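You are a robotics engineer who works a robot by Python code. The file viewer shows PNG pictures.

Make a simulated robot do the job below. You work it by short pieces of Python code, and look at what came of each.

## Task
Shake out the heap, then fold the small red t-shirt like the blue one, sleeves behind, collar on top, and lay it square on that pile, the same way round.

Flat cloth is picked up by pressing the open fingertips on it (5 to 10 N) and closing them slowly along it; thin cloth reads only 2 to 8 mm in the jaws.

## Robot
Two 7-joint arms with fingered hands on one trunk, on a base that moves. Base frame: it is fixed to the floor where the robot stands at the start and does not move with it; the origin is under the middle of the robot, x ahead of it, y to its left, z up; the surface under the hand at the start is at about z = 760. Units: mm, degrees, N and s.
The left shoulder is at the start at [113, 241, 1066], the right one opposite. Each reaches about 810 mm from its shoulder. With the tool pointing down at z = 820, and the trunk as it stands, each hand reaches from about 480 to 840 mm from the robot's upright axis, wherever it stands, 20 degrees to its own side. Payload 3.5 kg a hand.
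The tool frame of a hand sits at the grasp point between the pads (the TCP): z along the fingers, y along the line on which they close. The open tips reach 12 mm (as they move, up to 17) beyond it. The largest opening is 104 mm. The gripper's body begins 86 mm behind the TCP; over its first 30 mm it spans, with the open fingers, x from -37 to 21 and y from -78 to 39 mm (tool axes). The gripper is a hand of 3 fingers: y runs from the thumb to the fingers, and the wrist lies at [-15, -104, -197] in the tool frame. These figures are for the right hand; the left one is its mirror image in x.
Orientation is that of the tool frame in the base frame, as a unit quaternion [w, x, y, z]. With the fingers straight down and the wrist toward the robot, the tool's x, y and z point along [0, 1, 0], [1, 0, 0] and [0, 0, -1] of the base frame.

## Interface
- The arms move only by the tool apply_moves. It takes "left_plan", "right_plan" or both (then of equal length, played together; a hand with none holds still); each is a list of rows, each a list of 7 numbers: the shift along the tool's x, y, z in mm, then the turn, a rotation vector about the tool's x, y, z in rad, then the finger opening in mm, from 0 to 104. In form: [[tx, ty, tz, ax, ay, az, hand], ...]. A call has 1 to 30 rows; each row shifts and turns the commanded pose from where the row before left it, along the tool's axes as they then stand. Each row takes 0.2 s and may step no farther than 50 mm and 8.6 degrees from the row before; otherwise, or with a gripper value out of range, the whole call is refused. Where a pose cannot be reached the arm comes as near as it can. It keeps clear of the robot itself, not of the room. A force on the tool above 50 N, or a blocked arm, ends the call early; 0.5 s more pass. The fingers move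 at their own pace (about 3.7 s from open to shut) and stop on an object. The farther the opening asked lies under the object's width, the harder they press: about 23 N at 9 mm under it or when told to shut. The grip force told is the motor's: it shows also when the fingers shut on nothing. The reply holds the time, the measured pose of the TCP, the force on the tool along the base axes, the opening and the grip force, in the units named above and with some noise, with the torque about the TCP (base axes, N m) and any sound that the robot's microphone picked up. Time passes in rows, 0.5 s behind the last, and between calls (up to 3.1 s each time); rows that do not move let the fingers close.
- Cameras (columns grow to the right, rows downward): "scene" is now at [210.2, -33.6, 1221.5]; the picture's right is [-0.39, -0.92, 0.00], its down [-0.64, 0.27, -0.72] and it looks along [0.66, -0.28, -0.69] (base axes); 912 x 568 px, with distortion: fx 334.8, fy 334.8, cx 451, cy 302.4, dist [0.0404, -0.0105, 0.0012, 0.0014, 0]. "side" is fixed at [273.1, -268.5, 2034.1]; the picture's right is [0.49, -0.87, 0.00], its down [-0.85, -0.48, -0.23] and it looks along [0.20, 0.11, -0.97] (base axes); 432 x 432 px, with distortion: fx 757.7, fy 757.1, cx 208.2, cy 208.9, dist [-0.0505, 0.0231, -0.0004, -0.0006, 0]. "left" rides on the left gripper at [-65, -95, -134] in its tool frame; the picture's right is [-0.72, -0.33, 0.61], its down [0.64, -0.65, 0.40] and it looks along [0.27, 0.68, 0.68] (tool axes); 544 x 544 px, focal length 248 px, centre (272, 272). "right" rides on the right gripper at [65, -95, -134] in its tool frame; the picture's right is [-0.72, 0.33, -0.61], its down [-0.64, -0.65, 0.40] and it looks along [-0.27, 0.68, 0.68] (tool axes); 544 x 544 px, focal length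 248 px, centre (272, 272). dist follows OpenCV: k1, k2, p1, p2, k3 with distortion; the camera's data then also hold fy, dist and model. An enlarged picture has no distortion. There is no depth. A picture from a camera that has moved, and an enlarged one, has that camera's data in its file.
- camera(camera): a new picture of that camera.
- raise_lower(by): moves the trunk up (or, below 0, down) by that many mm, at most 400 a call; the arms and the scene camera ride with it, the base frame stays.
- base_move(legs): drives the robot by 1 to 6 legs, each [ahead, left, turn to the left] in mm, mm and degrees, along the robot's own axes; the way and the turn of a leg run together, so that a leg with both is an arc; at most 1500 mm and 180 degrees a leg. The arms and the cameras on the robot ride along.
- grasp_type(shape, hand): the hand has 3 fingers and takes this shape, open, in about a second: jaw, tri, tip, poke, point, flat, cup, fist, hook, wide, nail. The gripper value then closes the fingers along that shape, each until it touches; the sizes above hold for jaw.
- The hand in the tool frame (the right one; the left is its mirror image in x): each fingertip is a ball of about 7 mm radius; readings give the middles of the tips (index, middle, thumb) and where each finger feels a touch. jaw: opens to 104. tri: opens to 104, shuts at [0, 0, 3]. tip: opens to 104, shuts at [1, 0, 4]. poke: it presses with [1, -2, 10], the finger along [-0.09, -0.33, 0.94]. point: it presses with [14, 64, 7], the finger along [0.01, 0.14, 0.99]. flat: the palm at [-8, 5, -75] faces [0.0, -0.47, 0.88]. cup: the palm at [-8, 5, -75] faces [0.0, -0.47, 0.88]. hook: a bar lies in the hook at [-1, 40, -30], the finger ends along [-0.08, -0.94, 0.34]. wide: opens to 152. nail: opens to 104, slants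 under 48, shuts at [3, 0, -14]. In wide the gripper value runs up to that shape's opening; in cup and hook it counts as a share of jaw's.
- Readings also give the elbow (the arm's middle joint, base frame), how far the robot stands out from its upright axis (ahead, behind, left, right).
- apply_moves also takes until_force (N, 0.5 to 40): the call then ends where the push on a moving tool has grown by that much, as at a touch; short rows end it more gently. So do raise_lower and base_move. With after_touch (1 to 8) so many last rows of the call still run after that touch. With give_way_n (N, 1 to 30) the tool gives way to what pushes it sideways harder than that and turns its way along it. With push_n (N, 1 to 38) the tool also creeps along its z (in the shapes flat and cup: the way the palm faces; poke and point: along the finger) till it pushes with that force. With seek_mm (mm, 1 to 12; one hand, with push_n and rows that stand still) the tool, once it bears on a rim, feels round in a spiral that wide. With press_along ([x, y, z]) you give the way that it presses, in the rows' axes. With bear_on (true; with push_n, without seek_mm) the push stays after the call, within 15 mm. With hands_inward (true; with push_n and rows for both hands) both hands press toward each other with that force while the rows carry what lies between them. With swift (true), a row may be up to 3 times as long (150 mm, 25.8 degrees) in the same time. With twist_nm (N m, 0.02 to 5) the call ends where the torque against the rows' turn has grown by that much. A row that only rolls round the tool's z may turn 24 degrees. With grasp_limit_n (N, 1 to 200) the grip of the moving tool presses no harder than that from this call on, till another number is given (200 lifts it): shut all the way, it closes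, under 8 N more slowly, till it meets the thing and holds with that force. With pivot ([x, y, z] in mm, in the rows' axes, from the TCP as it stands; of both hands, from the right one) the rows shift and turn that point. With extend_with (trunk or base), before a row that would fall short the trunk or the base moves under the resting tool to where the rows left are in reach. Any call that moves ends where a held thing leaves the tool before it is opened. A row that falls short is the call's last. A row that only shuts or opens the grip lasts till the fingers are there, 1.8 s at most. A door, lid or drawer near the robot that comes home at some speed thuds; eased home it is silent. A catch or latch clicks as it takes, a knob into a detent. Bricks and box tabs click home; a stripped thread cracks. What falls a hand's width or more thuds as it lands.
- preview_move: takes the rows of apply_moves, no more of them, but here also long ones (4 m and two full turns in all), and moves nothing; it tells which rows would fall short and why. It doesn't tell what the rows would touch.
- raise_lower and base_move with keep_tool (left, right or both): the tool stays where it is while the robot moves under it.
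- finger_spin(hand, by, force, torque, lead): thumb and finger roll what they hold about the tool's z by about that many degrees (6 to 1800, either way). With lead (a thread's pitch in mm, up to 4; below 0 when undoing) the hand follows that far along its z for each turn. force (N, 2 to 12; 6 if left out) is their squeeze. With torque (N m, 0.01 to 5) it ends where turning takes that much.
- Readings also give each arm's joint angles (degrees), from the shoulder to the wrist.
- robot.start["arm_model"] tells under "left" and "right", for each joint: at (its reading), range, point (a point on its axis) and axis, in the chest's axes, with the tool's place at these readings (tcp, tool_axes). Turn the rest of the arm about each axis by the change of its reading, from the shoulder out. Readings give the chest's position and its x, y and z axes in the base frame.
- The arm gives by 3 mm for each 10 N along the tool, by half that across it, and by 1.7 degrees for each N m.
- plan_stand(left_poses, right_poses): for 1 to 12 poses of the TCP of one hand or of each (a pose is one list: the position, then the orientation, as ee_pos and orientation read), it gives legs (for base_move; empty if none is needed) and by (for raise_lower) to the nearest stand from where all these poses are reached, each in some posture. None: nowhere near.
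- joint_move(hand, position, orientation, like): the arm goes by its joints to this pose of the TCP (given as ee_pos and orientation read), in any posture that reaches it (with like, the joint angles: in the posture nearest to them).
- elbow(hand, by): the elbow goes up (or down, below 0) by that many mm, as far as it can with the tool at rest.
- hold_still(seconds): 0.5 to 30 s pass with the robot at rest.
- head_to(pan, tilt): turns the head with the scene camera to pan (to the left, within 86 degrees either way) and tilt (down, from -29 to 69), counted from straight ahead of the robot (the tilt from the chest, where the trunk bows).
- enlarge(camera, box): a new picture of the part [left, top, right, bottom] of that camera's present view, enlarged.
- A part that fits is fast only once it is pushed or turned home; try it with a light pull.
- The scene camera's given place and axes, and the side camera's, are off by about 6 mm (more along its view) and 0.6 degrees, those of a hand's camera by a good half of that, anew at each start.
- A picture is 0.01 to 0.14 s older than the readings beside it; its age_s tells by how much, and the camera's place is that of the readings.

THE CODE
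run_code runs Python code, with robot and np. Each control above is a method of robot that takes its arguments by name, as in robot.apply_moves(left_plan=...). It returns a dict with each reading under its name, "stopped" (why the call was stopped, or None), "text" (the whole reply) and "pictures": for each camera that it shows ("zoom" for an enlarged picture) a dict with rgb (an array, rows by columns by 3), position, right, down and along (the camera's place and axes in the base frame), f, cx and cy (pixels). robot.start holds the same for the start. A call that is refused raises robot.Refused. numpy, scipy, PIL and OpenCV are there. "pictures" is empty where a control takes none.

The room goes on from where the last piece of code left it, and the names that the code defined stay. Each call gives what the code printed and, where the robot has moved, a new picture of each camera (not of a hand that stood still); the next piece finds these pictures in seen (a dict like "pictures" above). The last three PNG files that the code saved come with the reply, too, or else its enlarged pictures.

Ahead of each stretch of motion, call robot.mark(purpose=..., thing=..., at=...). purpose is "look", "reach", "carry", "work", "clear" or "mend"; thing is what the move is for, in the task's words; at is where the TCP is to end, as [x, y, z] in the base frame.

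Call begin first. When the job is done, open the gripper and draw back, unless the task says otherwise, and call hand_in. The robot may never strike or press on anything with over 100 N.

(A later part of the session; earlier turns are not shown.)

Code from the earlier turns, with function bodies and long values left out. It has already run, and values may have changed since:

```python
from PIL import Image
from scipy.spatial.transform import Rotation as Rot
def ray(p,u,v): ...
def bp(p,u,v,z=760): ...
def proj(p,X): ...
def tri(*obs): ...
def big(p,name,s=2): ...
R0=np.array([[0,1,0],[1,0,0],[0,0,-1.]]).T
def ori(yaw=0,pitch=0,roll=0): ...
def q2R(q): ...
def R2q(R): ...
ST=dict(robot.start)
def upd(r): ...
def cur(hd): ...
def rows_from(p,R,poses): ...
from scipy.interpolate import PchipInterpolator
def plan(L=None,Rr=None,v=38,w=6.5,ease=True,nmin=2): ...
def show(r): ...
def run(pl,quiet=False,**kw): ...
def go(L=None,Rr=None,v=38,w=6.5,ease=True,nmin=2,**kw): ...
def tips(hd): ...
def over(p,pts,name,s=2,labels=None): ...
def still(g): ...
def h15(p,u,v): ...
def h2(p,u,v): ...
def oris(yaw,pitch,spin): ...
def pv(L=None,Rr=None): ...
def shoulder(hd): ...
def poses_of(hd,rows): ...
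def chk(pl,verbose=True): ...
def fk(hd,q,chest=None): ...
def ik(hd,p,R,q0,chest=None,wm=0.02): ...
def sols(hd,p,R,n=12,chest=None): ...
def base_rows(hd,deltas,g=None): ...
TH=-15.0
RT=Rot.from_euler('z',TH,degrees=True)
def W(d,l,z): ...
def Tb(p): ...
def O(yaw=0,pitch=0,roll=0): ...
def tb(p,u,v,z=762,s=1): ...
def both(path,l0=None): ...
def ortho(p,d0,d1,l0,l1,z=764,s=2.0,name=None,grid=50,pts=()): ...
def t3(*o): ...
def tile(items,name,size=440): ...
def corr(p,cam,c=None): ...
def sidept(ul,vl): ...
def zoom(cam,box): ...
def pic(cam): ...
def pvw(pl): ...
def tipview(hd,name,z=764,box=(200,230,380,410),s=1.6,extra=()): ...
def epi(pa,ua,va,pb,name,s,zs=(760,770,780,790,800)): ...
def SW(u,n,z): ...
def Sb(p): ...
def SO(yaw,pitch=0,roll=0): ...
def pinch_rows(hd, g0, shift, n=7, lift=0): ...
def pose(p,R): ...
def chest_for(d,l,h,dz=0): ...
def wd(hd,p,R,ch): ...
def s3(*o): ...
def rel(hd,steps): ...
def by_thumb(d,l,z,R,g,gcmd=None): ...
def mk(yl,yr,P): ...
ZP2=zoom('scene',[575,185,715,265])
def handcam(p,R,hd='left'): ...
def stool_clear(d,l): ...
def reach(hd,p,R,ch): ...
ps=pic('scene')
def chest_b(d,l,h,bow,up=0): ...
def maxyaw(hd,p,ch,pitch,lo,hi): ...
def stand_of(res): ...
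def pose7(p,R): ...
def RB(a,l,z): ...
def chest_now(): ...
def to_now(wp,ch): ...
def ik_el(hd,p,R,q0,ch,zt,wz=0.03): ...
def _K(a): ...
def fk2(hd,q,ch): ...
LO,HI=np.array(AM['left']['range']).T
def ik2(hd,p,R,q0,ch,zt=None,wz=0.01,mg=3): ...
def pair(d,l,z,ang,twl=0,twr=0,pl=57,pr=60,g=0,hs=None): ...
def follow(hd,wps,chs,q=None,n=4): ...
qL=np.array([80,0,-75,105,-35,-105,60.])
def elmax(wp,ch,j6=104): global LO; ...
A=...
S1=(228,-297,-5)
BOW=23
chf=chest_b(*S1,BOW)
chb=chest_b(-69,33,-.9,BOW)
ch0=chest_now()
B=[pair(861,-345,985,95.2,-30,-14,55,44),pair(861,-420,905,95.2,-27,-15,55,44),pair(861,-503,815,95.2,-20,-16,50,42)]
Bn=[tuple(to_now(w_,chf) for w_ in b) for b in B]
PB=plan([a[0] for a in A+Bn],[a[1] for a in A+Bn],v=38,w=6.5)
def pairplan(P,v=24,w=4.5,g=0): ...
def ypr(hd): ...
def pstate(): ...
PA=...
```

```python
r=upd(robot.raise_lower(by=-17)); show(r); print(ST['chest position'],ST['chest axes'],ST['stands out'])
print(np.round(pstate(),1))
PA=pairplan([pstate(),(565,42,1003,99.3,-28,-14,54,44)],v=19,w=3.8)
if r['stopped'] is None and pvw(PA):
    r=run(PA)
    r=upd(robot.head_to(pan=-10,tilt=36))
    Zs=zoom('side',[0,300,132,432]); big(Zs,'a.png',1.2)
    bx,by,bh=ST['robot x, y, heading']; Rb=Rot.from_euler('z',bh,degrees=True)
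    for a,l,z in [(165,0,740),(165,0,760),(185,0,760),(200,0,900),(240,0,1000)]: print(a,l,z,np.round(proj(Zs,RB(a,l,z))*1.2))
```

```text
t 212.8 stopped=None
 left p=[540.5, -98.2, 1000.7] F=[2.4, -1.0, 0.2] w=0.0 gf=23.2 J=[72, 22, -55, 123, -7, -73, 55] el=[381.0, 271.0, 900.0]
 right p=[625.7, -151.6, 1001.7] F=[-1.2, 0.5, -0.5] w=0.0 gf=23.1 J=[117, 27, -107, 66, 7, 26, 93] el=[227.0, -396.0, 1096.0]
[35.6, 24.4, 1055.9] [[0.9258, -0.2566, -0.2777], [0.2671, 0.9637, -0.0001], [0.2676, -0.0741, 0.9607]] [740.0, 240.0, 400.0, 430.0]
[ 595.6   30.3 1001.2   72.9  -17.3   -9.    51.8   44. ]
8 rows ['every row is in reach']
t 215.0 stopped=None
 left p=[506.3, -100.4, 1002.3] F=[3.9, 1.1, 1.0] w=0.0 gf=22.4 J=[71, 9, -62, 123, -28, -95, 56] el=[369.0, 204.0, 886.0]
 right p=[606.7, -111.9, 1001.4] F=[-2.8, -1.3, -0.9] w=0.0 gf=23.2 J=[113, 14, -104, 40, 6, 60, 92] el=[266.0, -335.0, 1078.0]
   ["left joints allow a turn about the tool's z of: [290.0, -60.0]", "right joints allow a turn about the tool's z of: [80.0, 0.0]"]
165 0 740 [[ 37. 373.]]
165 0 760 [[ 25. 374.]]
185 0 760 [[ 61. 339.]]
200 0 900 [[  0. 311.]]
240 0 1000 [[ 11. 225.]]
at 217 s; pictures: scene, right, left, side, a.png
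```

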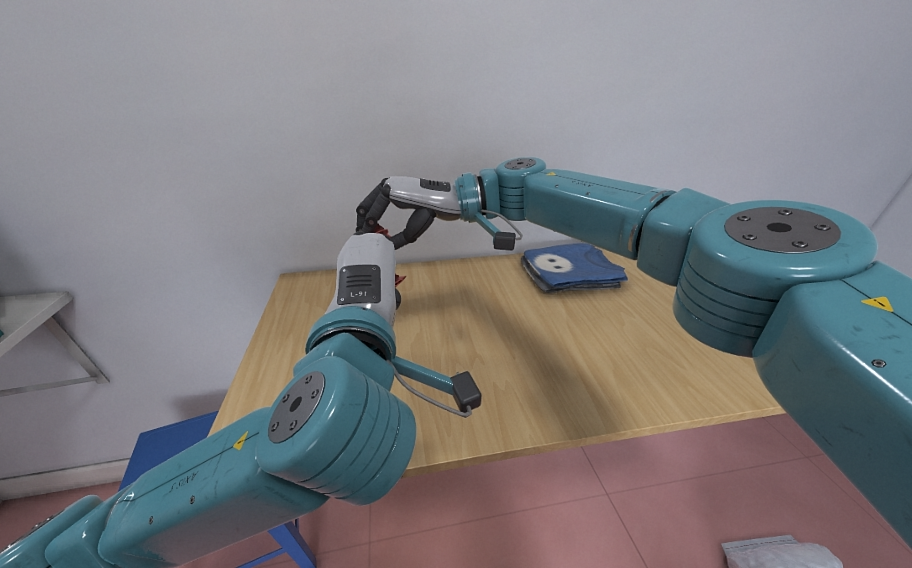

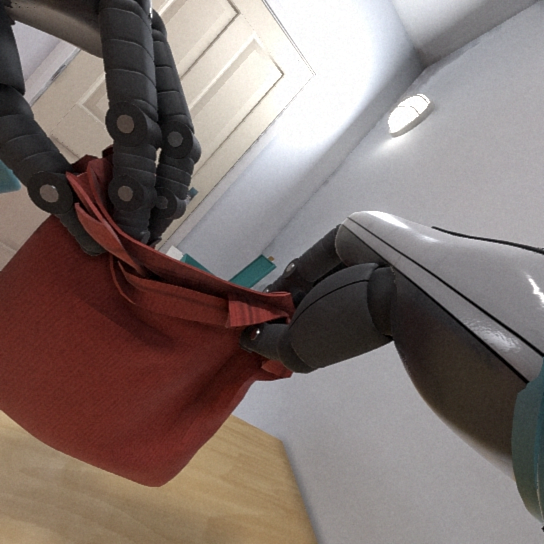

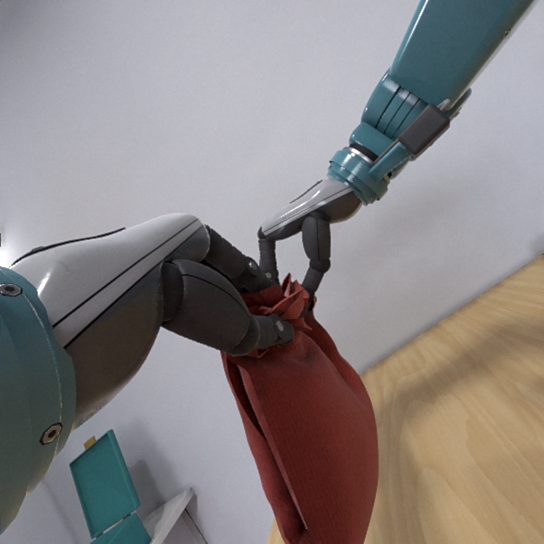

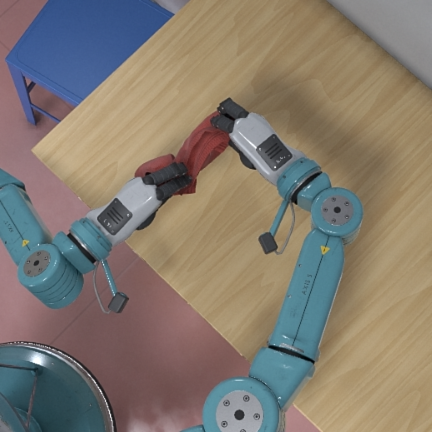

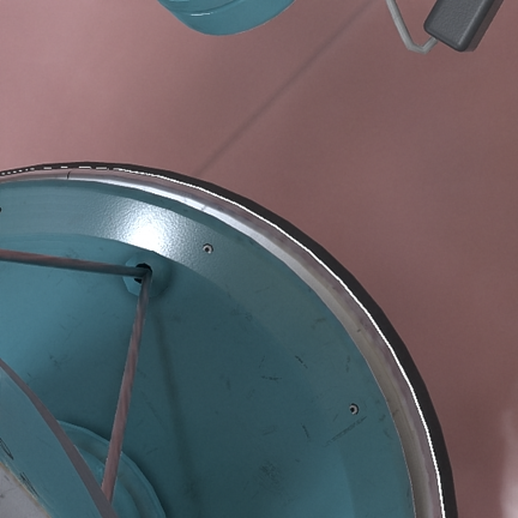

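```python
print(ST['robot x, y, heading'],ST['trunk travel left (down, up)'],ST['chest position'])
bx,by,bh=ST['robot x, y, heading']; Rb=Rot.from_euler('z',bh,degrees=True)
cn=Rb.inv().apply(np.array(ST['chest position'])-[bx,by,0]); bown=np.degrees(np.arcsin(-ST['chest axes'][0][2])); print(cn,bown)
def chest_t(d,l,h,low=0):
    Rn=Rot.from_euler('z',h+TH,degrees=True)
    return W(d,l,0)+Rn.apply(cn+[0.37*low,0,-low]),(Rn*Rot.from_euler('y',bown+0.065*low,degrees=True)).as_matrix()
qR=np.array(ST['right_joint angles']); qL=np.array([80,0,-75,105,-35,-105,60.])
for (d,l) in [(228,-297),(240,-310)]:
 for h in (3,-3,-9):
  for low in (0,30,60):
    ch=chest_t(d,l,h,low); s='%d %d h %d low %d:'%(d,l,h,low)
    for pit in (50,36):
        yl=None
        for y in range(25,-35,-3):
            q,e,el=ik2('left',W(810,-507,815),O(y,pit),qL,ch,1100)
            if e<1 and el[2]>850: yl=(y,int(el[2])); break
        yr=None
        for y in range(95,30,-3):
            q,e,el=ik2('right',W(912,-499,815),O(y,pit),qR,ch,1100)
            if e<1 and el[2]>850: yr=(y,int(el[2])); break
        s+='  p%d L%s R%s'%(pit,yl,yr)
    print(s)
```

```text
[-57.7, 49.9, -15.9] [-149.0, 605.0] [36.1, 24.1, 1055.7]
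[  97.3    0.9 1055.7] 16.152804418079125
228 -297 h 3 low 0:  p50 L(-14, 920) R(77, 953)  p36 L(-14, 942) R(80, 1009)
228 -297 h 3 low 30:  p50 L(-14, 918) R(80, 973)  p36 L(-14, 943) R(86, 983)
228 -297 h 3 low 60:  p50 L(-14, 910) R(86, 947)  p36 L(-14, 935) R(89, 984)
228 -297 h -3 low 0:  p50 L(-5, 939) R(71, 970)  p36 L(-2, 935) R(74, 1010)
228 -297 h -3 low 30:  p50 L(-2, 887) R(77, 938)  p36 L(-2, 940) R(80, 983)
228 -297 h -3 low 60:  p50 L(-2, 881) R(80, 955)  p36 L(-2, 936) R(83, 985)
228 -297 h -9 low 0:  p50 L(7, 907) R(65, 972)  p36 L(7, 984) R(68, 1004)
228 -297 h -9 low 30:  p50 L(7, 919) R(71, 945)  p36 L(10, 935) R(74, 974)
228 -297 h -9 low 60:  p50 L(7, 894) R(74, 957)  p36 L(10, 942) R(77, 980)
240 -310 h 3 low 0:  p50 L(-11, 930) R(80, 976)  p36 L(-11, 964) R(86, 988)
240 -310 h 3 low 30:  p50 L(-8, 867) R(86, 952)  p36 L(-11, 958) R(89, 999)
240 -310 h 3 low 60:  p50 L(-11, 911) R(89, 960)  p36 L(-11, 948) R(95, 972)
240 -310 h -3 low 0:  p50 L(1, 892) R(74, 983)  p36 L(1, 952) R(80, 984)
240 -310 h -3 low 30:  p50 L(1, 892) R(80, 961)  p36 L(1, 950) R(83, 998)
240 -310 h -3 low 60:  p50 L(1, 879) R(86, 925)  p36 L(1, 941) R(89, 968)
240 -310 h -9 low 0:  p50 L(10, 915) R(68, 983)  p36 L(13, 937) R(71, 1016)
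240 -310 h -9 low 30:  p50 L(10, 893) R(74, 962)  p36 L(13, 900) R(77, 992)
240 -310 h -9 low 60:  p50 L(7, 851) R(80, 926)  p36 L(7, 857) R(83, 952)
at 217 s; pictures: none, as the robot has not moved
```

```python
cO,AO=np.array([29.5,26.0,1071.5]),np.array([[0.9306,-0.2581,-0.2597],[0.2672,0.9636,0.0],[0.2502,-0.0694,0.9657]]).T
cN,AN=chest_now()
for (u,v) in [(2,360),(60,427),(115,510)]:
    print('pixel',u,v)
    for z in (500,600,700,760,850,950,1050):
        X=bp(Zs,u/1.2,v/1.2,z); Xo=cO+AO@(AN.T@(X-cN))
        print('  z',z,'robot frame',Rb.inv().apply(X-[bx,by,0]).round(),'scene px',np.round(proj(ps,Xo)))
for (u,v) in [(458,377),(415,470),(368,566)]:
    print('scene',u,v,[Rb.inv().apply(bp(ps,u,v,z)-[bx,by,0]).round().tolist() for z in (500,700,850,1000,1100)])
```

```text
pixel 2 360
  z 500 robot frame [112.  58. 500.] scene px [[440. 669.]]
  z 600 robot frame [131.  40. 600.] scene px [[432. 665.]]
  z 700 robot frame [150.  22. 700.] scene px [[420. 658.]]
  z 760 robot frame [162.  11. 760.] scene px [[411. 653.]]
  z 850 robot frame [179.  -5. 850.] scene px [[390. 642.]]
  z 950 robot frame [198. -23. 950.] scene px [[351. 621.]]
  z 1050 robot frame [ 218.  -41. 1050.] scene px [[261. 575.]]
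pixel 60 427
  z 500 robot frame [111.  12. 500.] scene px [[455. 628.]]
  z 600 robot frame [130.  -3. 600.] scene px [[448. 620.]]
  z 700 robot frame [149. -18. 700.] scene px [[439. 609.]]
  z 760 robot frame [161. -27. 760.] scene px [[431. 601.]]
  z 850 robot frame [178. -40. 850.] scene px [[416. 583.]]
  z 950 robot frame [198. -55. 950.] scene px [[386. 549.]]
  z 1050 robot frame [ 217.  -70. 1050.] scene px [[324. 477.]]
pixel 115 510
  z 500 robot frame [104. -37. 500.] scene px [[472. 589.]]
  z 600 robot frame [124. -49. 600.] scene px [[468. 579.]]
  z 700 robot frame [143. -61. 700.] scene px [[461. 565.]]
  z 760 robot frame [155. -68. 760.] scene px [[456. 553.]]
  z 850 robot frame [173. -78. 850.] scene px [[445. 530.]]
  z 950 robot frame [193. -90. 950.] scene px [[424. 487.]]
  z 1050 robot frame [ 213. -102. 1050.] scene px [[384. 402.]]
scene 458 377 [[275.0, -345.0, 500.0], [243.0, -267.0, 700.0], [218.0, -209.0, 850.0], [194.0, -151.0, 1000.0], [178.0, -112.0, 1100.0]]
scene 415 470 [[270.0, -143.0, 500.0], [239.0, -123.0, 700.0], [216.0, -108.0, 850.0], [193.0, -93.0, 1000.0], [177.0, -83.0, 1100.0]]
scene 368 566 [[271.0, 11.0, 500.0], [240.0, -13.0, 700.0], [216.0, -30.0, 850.0], [193.0, -48.0, 1000.0], [177.0, -60.0, 1100.0]]
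at 217 s; pictures: none, as the robot has not moved
```

```python
def leg_to(d,l,h):
    bx,by,bh=ST['robot x, y, heading']; t=(h+TH)-bh
    D=W(d,l,0)-[bx,by,0]; v=Rot.from_euler('z',-(bh+t/2),degrees=True).apply(D)
    return [float(v[0]),float(v[1]),float(t)]
lg=leg_to(242,-310,-6.5); print(lg,stool_clear(242,-310))
robot.mark(purpose='carry',thing='folded red t-shirt to the pile',at=[float(x) for x in W(872,-365,1002)])
r=upd(robot.base_move(legs=[lg])); show(r)
bx,by,bh=ST['robot x, y, heading']; print(Tb([bx,by,0]),bh-TH,np.round(pstate(),1))
big(pic('scene'),'a.png',1.5)
```

```text
[332.1532164364554, -322.5034463698929, -5.6] 30.753644460008047
t 220.7 stopped=None
 left p=[708.3, -553.9, 1002.4] F=[3.3, 0.8, 0.7] w=0.0 gf=22.8 J=[71, 9, -62, 123, -27, -96, 56] el=[597.0, -240.0, 886.0]
 right p=[807.4, -572.8, 1001.6] F=[-3.1, -1.3, -0.4] w=0.0 gf=23.6 J=[113, 13, -104, 39, 6, 60, 92] el=[450.0, -765.0, 1078.0]
[ 245.3 -305.9    0. ] -5.300000000000001 [ 877.8 -348.  1002.    94.2  -27.2  -13.7   53.9   44. ]
at 221 s; pictures: scene, right, left, side, a.png
```

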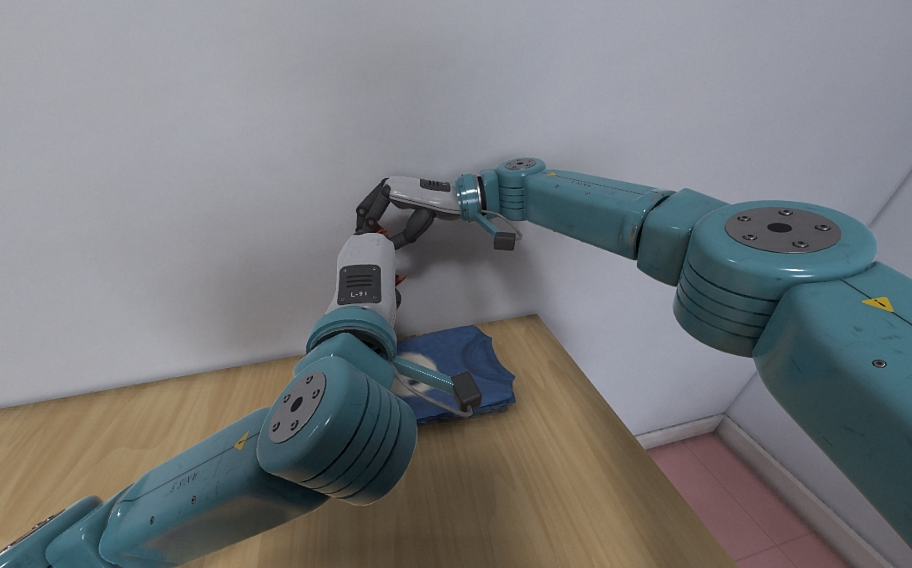

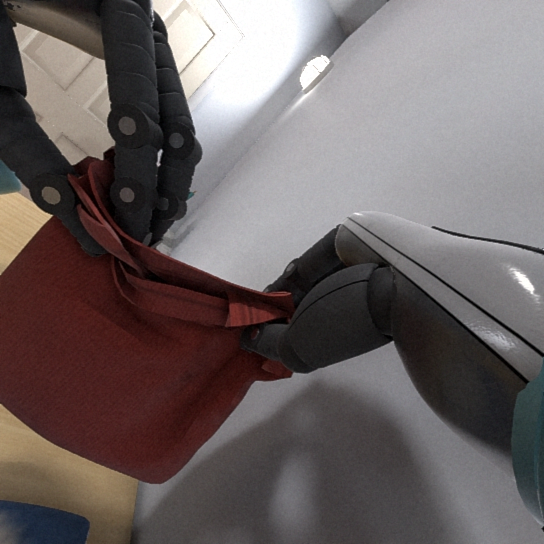

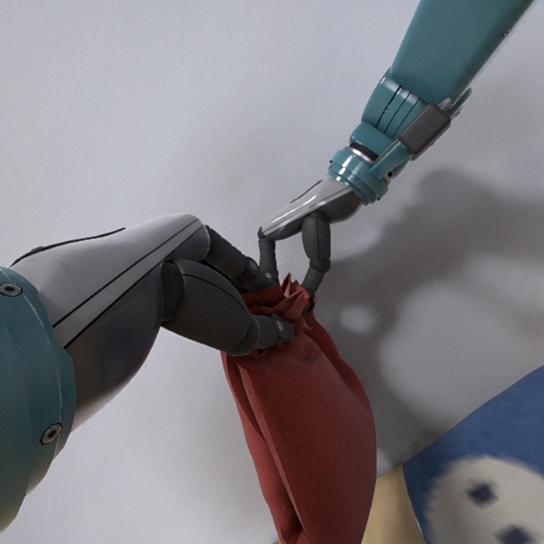

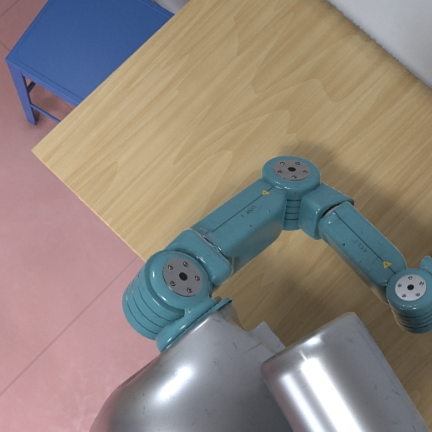

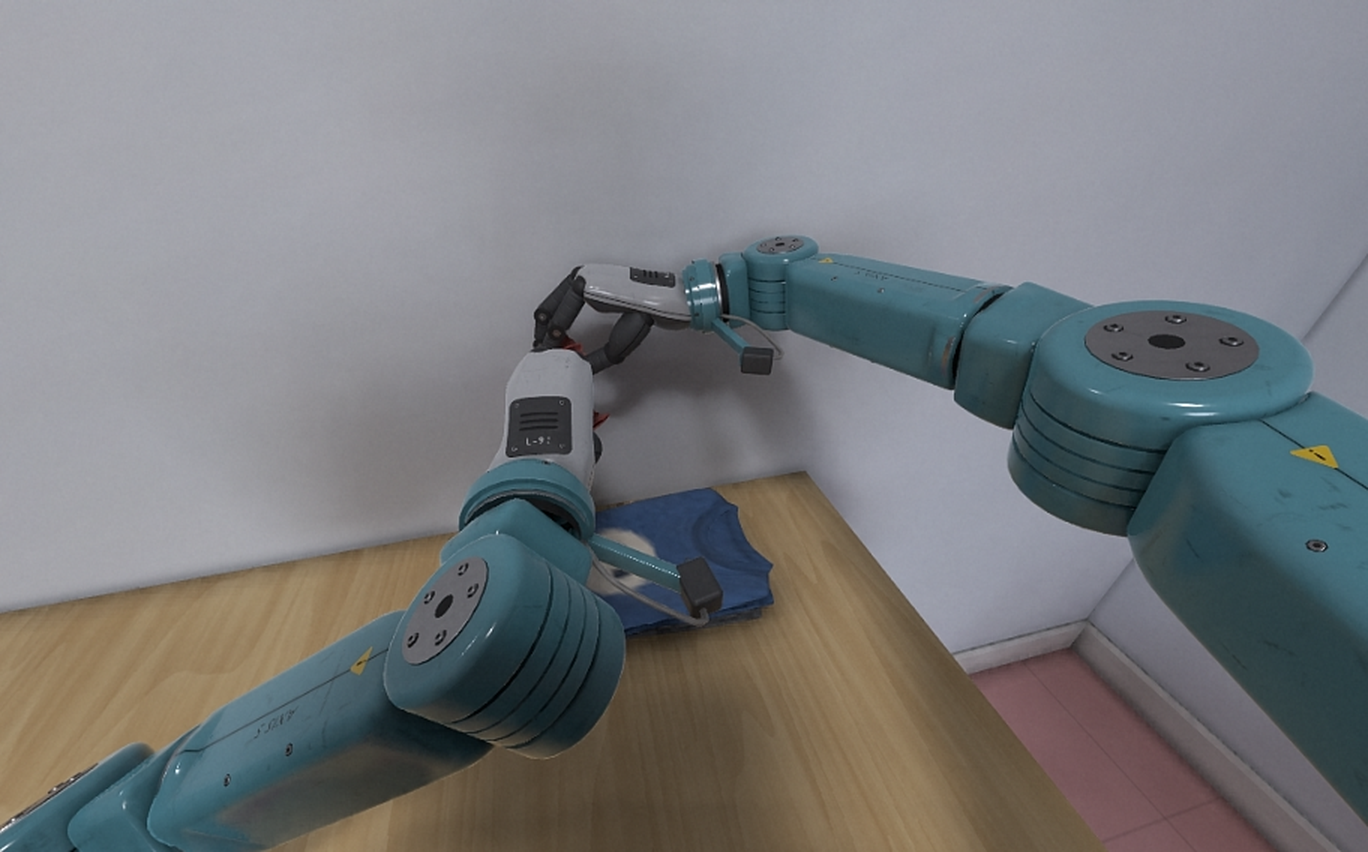

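```python
P_s=zoom('scene',[380,300,540,460]); P_l=pic('left'); P_r=pic('right')
a=ortho(P_s,730,1000,-590,-280,z=792,s=2.0)
b=ortho(P_l,730,1000,-590,-280,z=792,s=2.0)
c_=ortho(P_r,730,1000,-590,-280,z=792,s=2.0)
d_=ortho(ZP2,730,1000,-590,-280,z=792,s=2.0)
Image.fromarray(np.vstack([np.hstack([a,b]),np.hstack([c_,d_])])).save('a.png')
big(P_l,'b.png',2); big(P_r,'c.png',2)
```

```text
at 222 s; pictures: a.png, b.png, c.png
```

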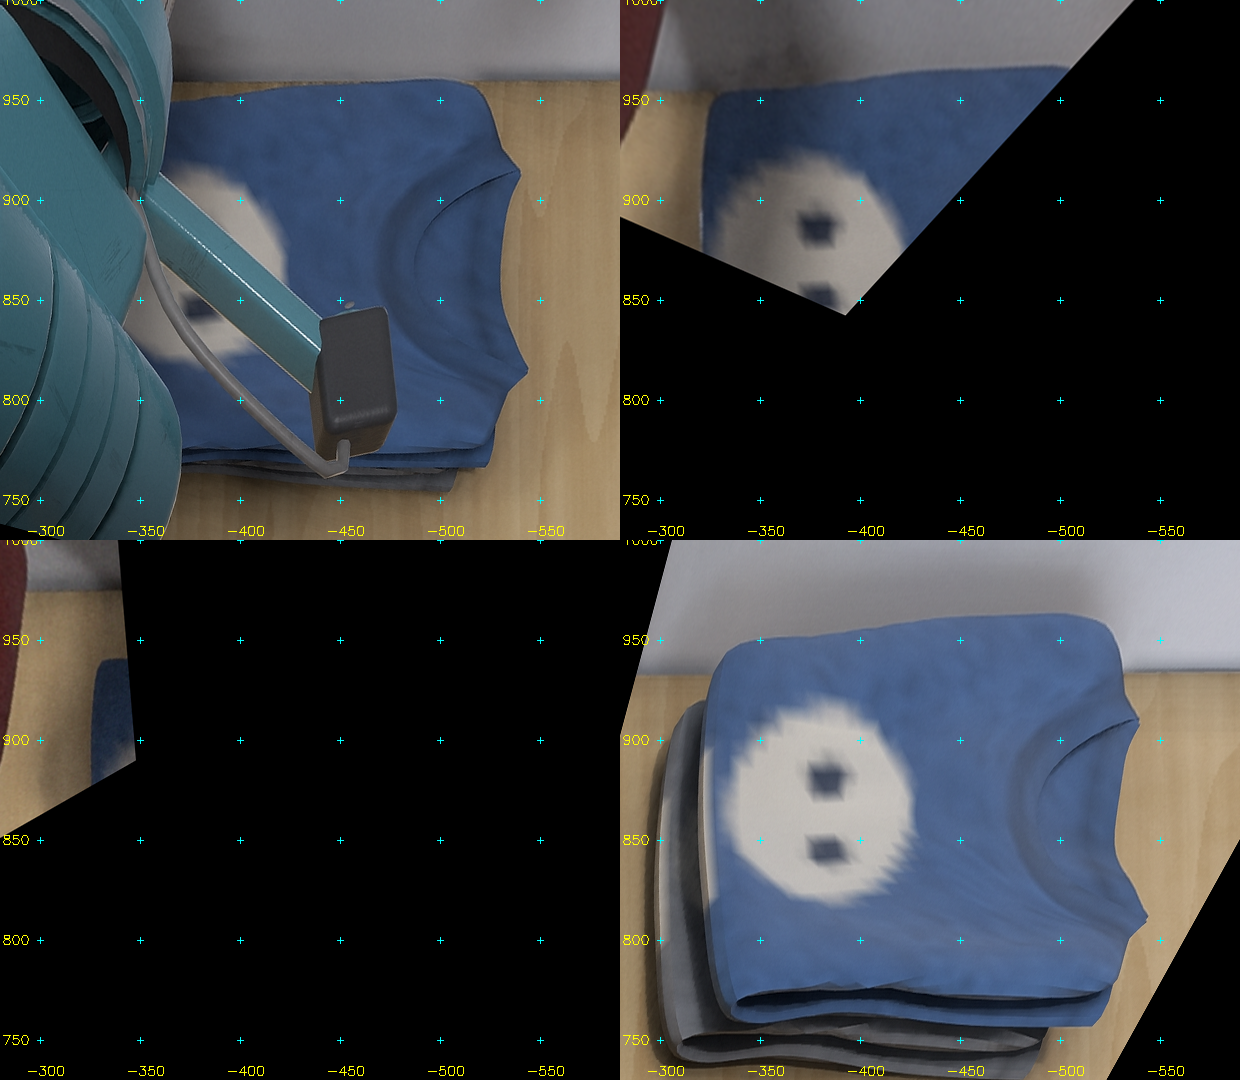

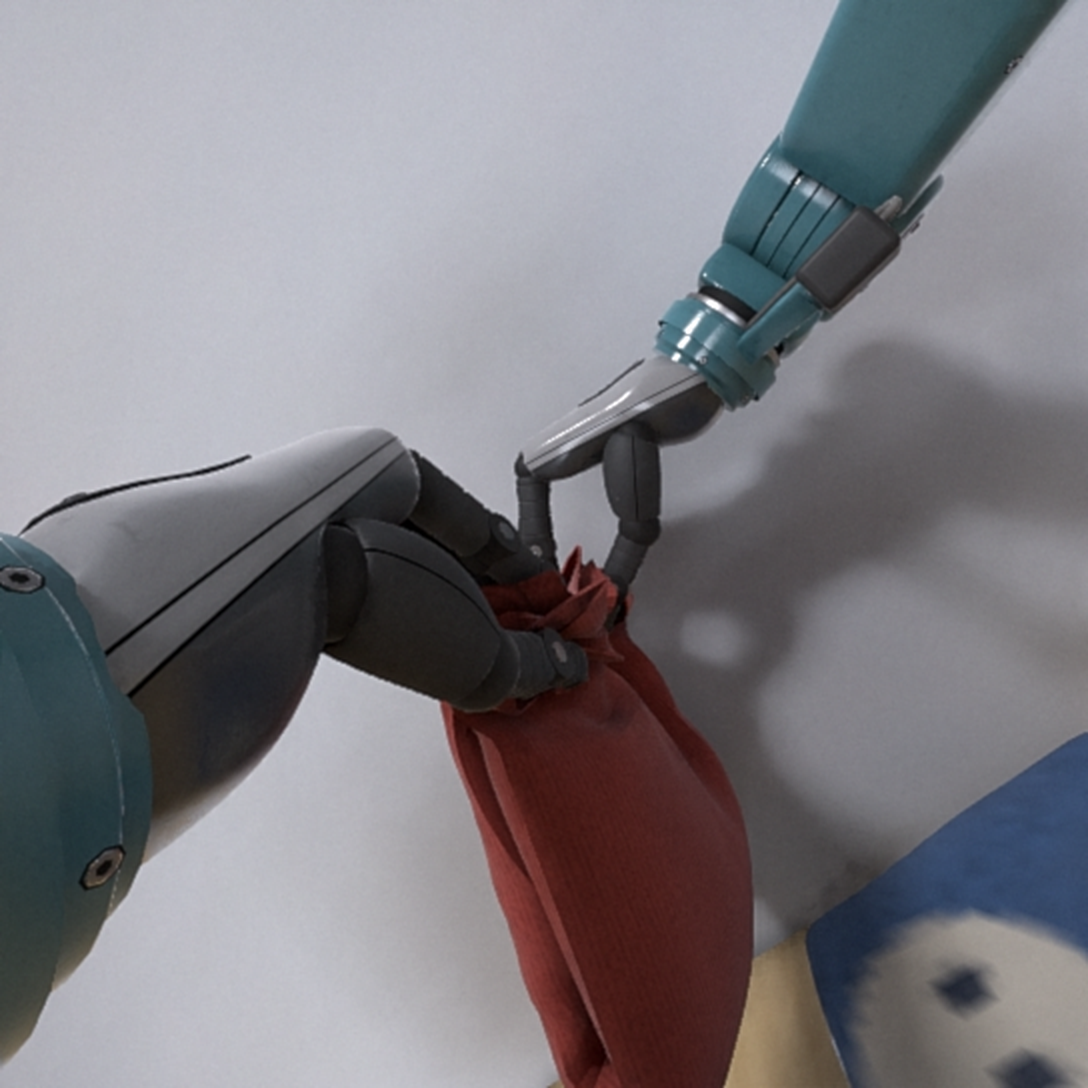

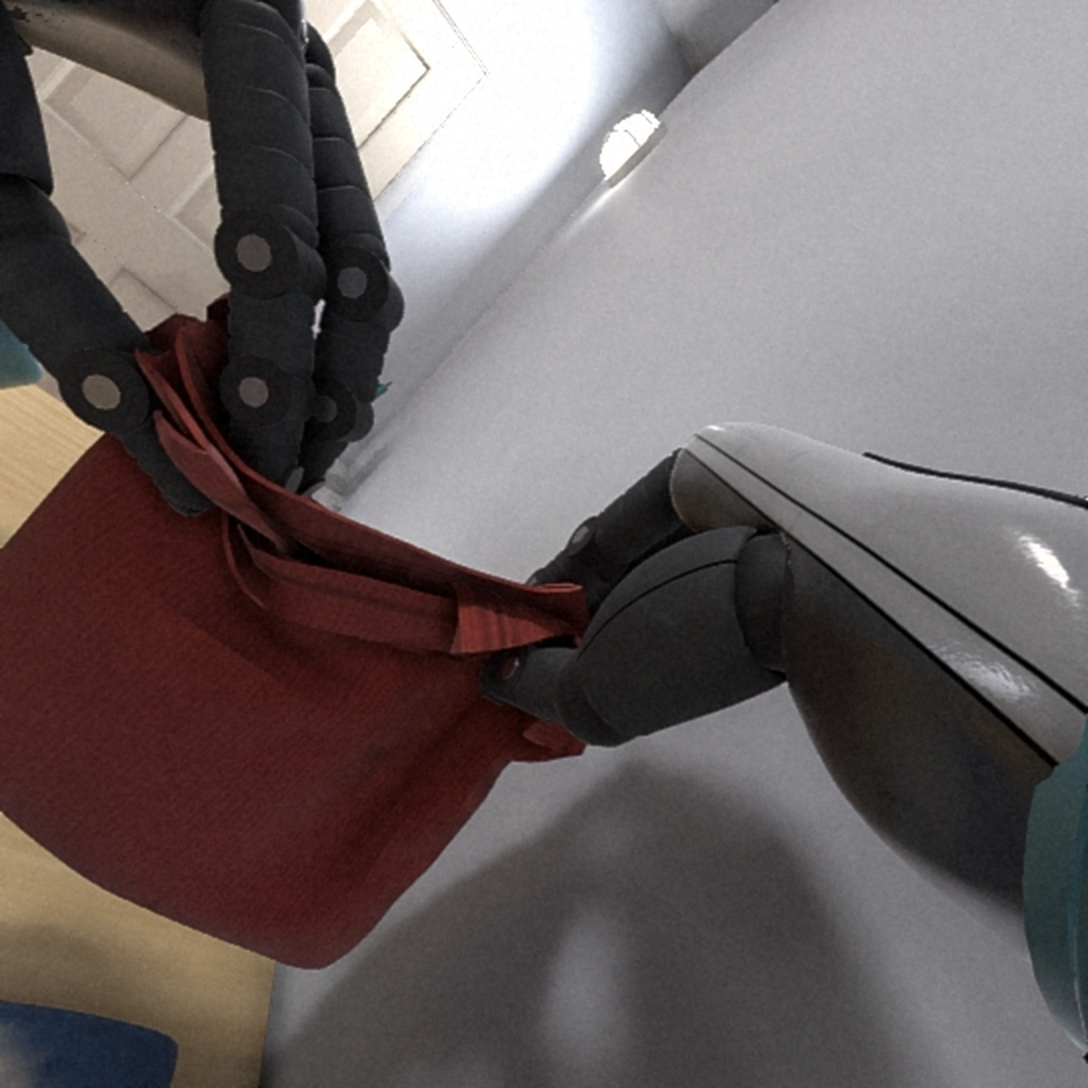

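```python
for uv in [(748,820),(752,870),(752,920),(735,780)]:
    print(uv,t3((P_l,*uv,2),(P_r,325,963,2)))
for z in (820,826,832):
    print(z,[Tb(bp(P_r,u/2,v/2,z))[:2].round().tolist() for u,v in [(320,967),(230,938),(100,885),(2,812)]],[Tb(bp(P_l,u/2,v/2,z))[:2].round().tolist() for u,v in [(752,870),(752,950),(740,1040),(727,1086)]])
print(Tb(cur('left')[0]),Tb(cur('right')[0]),Tb(P_l['position']),Tb(P_r['position']))
# blue far fold corner, far eye
print(t3((P_l,812,925,2),(P_r,172,1042,2)))
```

```text
(748, 820) (array([ 961.8, -338. ,  849.7]), [1.1, 1.1])
(752, 870) (array([ 981.5, -314.8,  817.7]), [3.9, 3.9])
(752, 920) (array([1004.7, -286.9,  781.3]), [5.9, 5.9])
(735, 780) (array([ 948.7, -352.1,  873.4]), [3.3, 3.3])
820 [[980.0, -314.0], [937.0, -311.0], [883.0, -304.0], [841.0, -287.0]] [[972.0, -320.0], [919.0, -307.0], [881.0, -292.0], [866.0, -283.0]]
826 [[976.0, -319.0], [934.0, -316.0], [882.0, -309.0], [841.0, -293.0]] [[961.0, -322.0], [911.0, -311.0], [873.0, -296.0], [859.0, -287.0]]
832 [[972.0, -324.0], [931.0, -321.0], [880.0, -314.0], [841.0, -298.0]] [[951.0, -325.0], [902.0, -314.0], [866.0, -299.0], [852.0, -291.0]]
[ 827.5 -351.7 1002.4] [ 928.1 -344.3 1001.6] [ 655.3 -399.8 1001.8] [ 837.1 -490.5 1034. ]
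(array([ 933.1, -337. ,  804.5]), [1.4, 1.4])
at 222 s; pictures: none, as the robot has not moved
```

```python
LAY=[(858,-366,985,99,-31,-17,54,44),(857,-375,968,100,-31,-18,54,44),(858,-420,936,98.5,-27,-17,53,44),(860,-461,901,96.5,-23,-17,52,44),(862,-491,861,95,-20,-17,51,44),(863,-501,831,94.3,-19,-18,50,44),(863,-503,815,94.2,-19,-19,50,44)]
PA=pairplan([pstate()]+LAY,v=16,w=3.8); pvw(PA)
ch0=chest_now()
for i,hd in enumerate(('left','right')): follow(hd,[pair(*x)[i] for x in LAY],[ch0]*len(LAY))
for x in LAY: print(elmax(pair(*x)[0],ch0,104),end=' ')
```

```text
19 rows ['every row is in reach']
l e 0.0 [84, 9, -79, 121, -22, -107, 71] el [666 -82 940] wd 337
l e 0.0 [97, 8, -93, 118, -11, -112, 89] el [ 682  -90 1000] wd 349
l e 0.0 [97, -2, -98, 105, -9, -113, 95] el [ 675 -143 1000] wd 398
l e 0.0 [98, -12, -104, 92, -3, -111, 103] el [ 660 -190 1000] wd 445
l e 0.0 [90, -18, -104, 79, -8, -107, 102] el [ 637 -219  965] wd 486
l e 0.0 [90, -22, -110, 72, -2, -104, 109] el [ 627 -236  967] wd 504
l e 0.0 [86, -22, -109, 69, -7, -102, 108] el [ 620 -235  947] wd 511
r e 0.0 [100, 19, -73, 50, -30, 60, 104] el [ 625 -653 1025] wd 551
r e 0.0 [94, 19, -63, 50, -40, 63, 106] el [ 622 -653 1001] wd 550
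r e 0.0 [94, 23, -69, 47, -30, 66, 98] el [ 613 -674  998] wd 555
r e 0.0 [94, 27, -80, 43, -19, 68, 89] el [ 606 -689  997] wd 561
r e 0.0 [94, 26, -92, 34, -6, 72, 79] el [ 607 -683  991] wd 571
r e 0.0 [96, 23, -114, 29, 17, 75, 71] el [ 612 -673  990] wd 576
r e 0.0 [97, 21, -124, 27, 27, 75, 67] el [ 613 -667  986] wd 577
 915   906   899   906   925   936   914
at 222 s; pictures: scene, side
```

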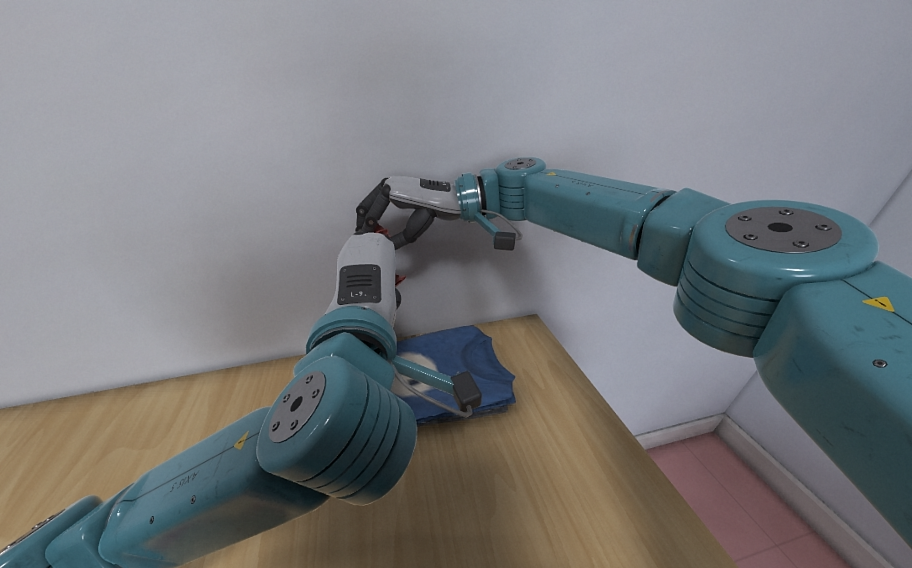

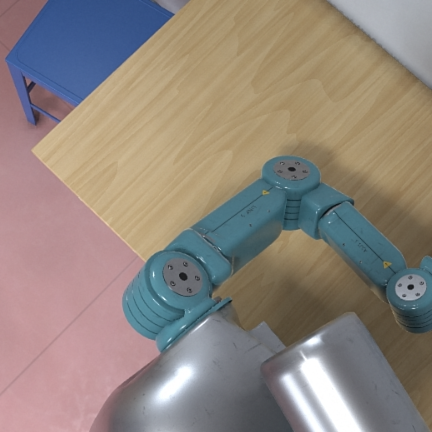

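```python
PA=pairplan([pstate(),(859,-367,988,99,-30,-17,54,44),(857,-374,975,100,-30,-18,54,44)],v=12,w=2.5)
if pvw(PA):
    robot.mark(purpose='carry',thing='folded red t-shirt onto the pile',at=[float(x) for x in W(863,-503,815)])
    r=run(PA); print(np.round(pstate(),1))
    P_l=pic('left'); P_r=pic('right'); big(P_l,'b.png',2); big(P_r,'c.png',2)
```

```text
6 rows ['every row is in reach']
t 223.3 stopped=None
 left p=[681.1, -578.4, 975.0] F=[4.0, 2.0, 1.3] w=0.0 gf=23.5 J=[68, 2, -69, 117, -37, -100, 58] el=[576.0, -273.0, 873.0]
 right p=[781.1, -587.7, 975.1] F=[-2.7, -1.5, -1.2] w=0.0 gf=23.3 J=[111, 21, -104, 51, 5, 57, 88] el=[430.0, -800.0, 1069.0]
   ["left joints allow a turn about the tool's z of: [290.0, -50.0]", "right joints allow a turn about the tool's z of: [80.0, -10.0]"]
[ 857.1 -374.   975.    99.7  -29.6  -17.7   53.9   44. ]
at 224 s; pictures: scene, right, left, side, b.png, c.png
```

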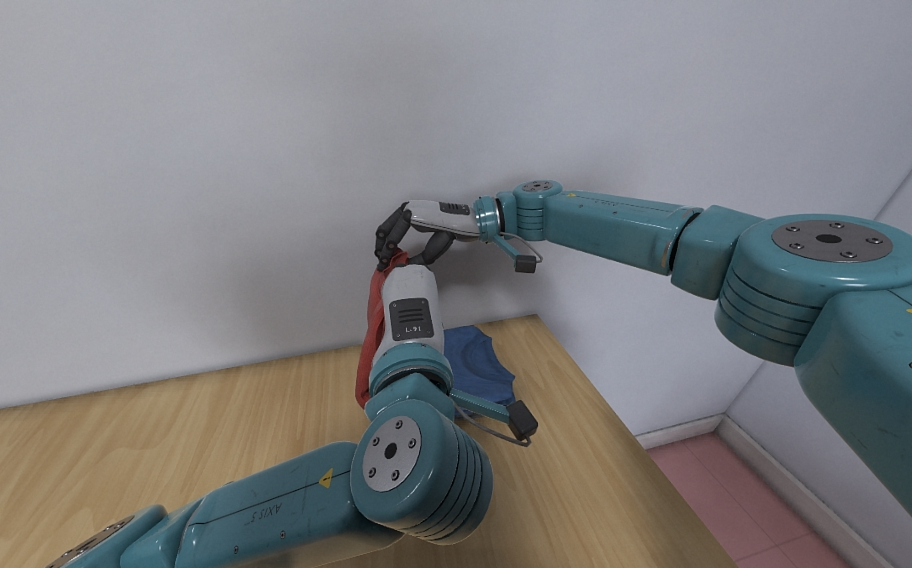

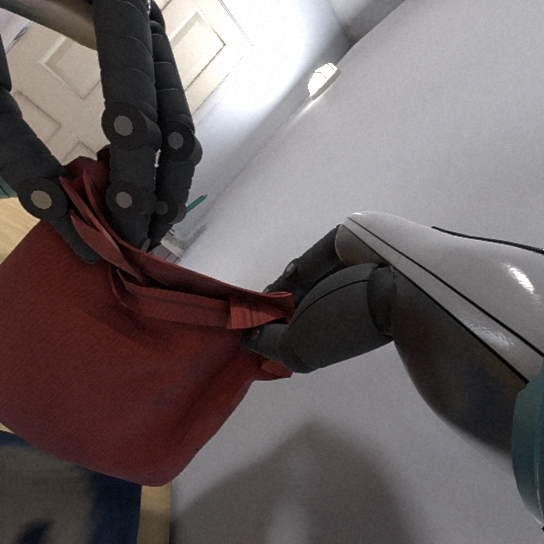

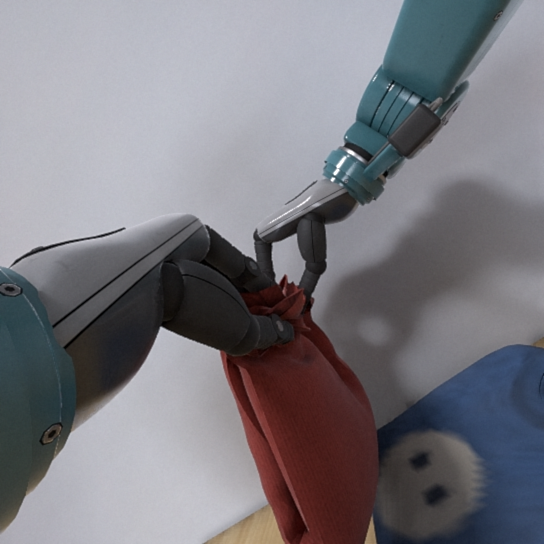

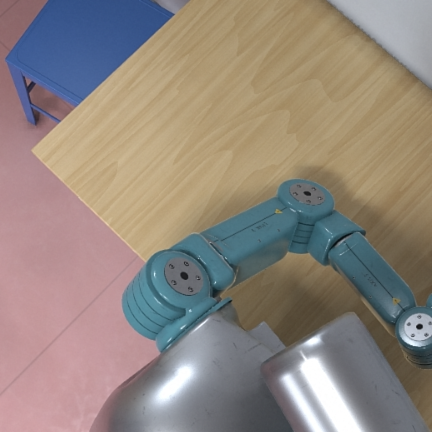

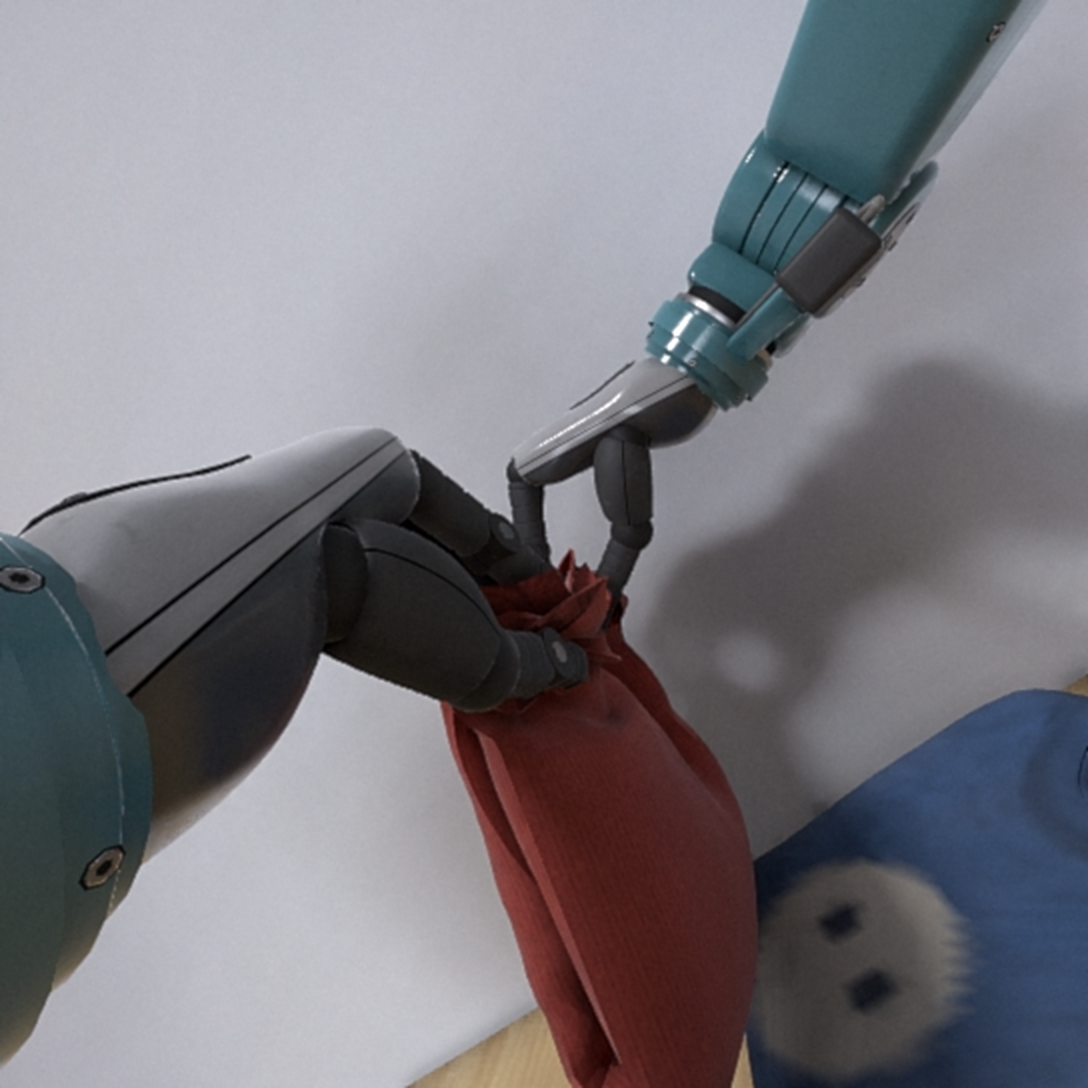

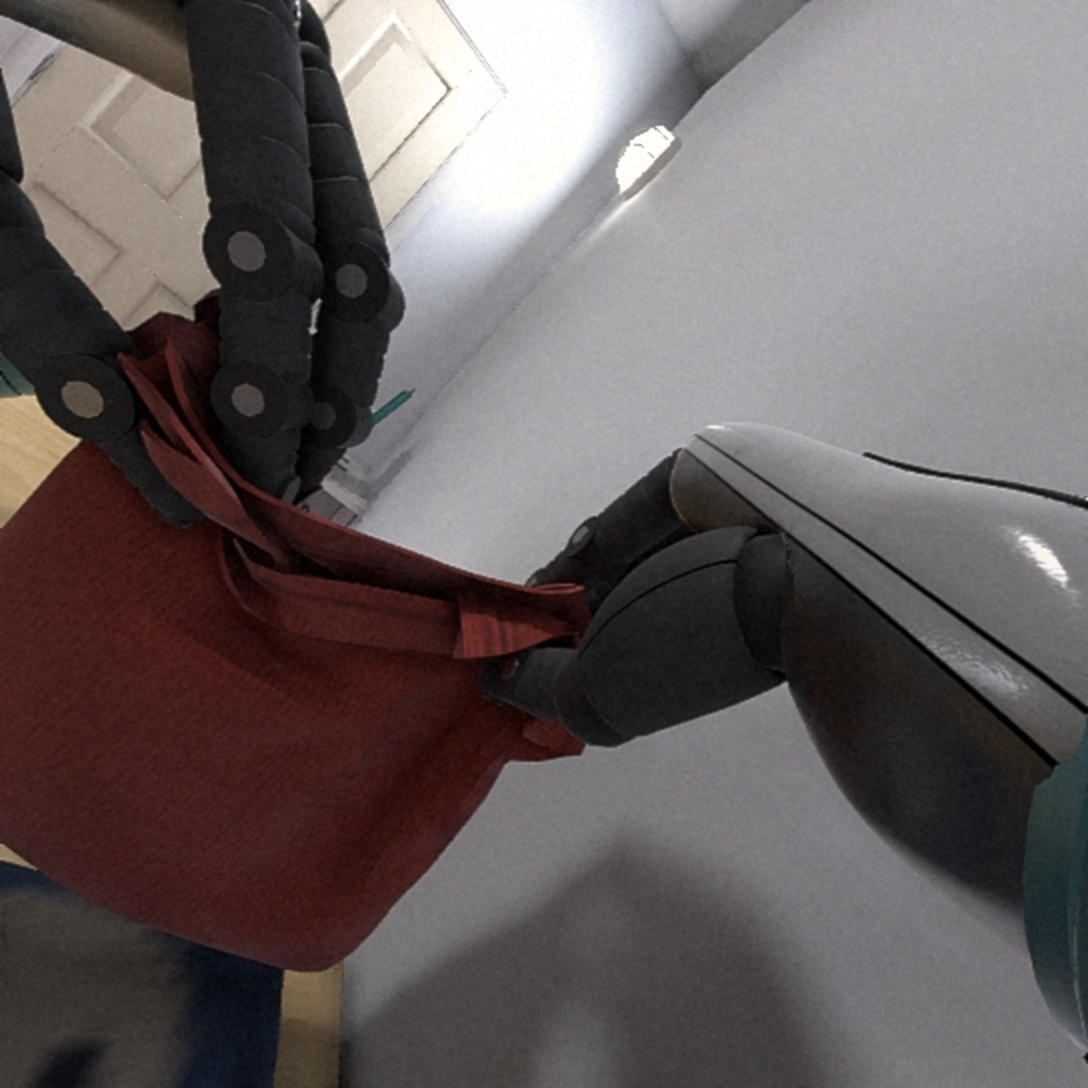

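```python
P_s=zoom('scene',[320,240,520,440]); big(P_s,'a.png',1.5); print(P_s['rgb'].shape)
for z in (796,802,810,820):
    print(z,'R',[Tb(bp(P_r,u/2,v/2,z))[:2].round().tolist() for u,v in [(355,950),(320,971),(200,947),(100,905),(2,845)]])
Sc=pic('scene')
for z in (796,810,825,840): print(z,Tb(bp(Sc,361,405,z)).round(),Tb(bp(Sc,356,395,z)).round())
# epipolar: near edge in left picture
for uv in [(520,950),(545,1030),(570,1087)]:
    o,dv=ray(P_l,uv[0]/2,uv[1]/2); print(uv,[Tb(o+dv*(z-o[2])/dv[2]).round().tolist() for z in (880,860,840,820)])
```

```text
(572, 912, 3)
796 R [[974.0, -324.0], [956.0, -338.0], [903.0, -341.0], [863.0, -336.0], [825.0, -325.0]]
802 R [[970.0, -330.0], [953.0, -343.0], [900.0, -346.0], [862.0, -341.0], [825.0, -330.0]]
810 R [[964.0, -337.0], [947.0, -350.0], [897.0, -352.0], [860.0, -347.0], [824.0, -337.0]]
820 R [[957.0, -346.0], [941.0, -358.0], [893.0, -361.0], [858.0, -356.0], [824.0, -346.0]]
796 [ 819. -296.  796.] [ 840. -289.  796.]
810 [ 808. -298.  810.] [ 828. -291.  810.]
825 [ 796. -299.  825.] [ 815. -293.  825.]
840 [ 783. -301.  840.] [ 802. -295.  840.]
(520, 950) [[835.0, -273.0, 880.0], [877.0, -238.0, 860.0], [919.0, -202.0, 840.0], [961.0, -166.0, 820.0]]
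(545, 1030) [[785.0, -306.0, 880.0], [817.0, -277.0, 860.0], [848.0, -249.0, 840.0], [879.0, -220.0, 820.0]]
(570, 1087) [[762.0, -324.0, 880.0], [788.0, -299.0, 860.0], [815.0, -274.0, 840.0], [841.0, -249.0, 820.0]]
at 225 s; pictures: a.png
```

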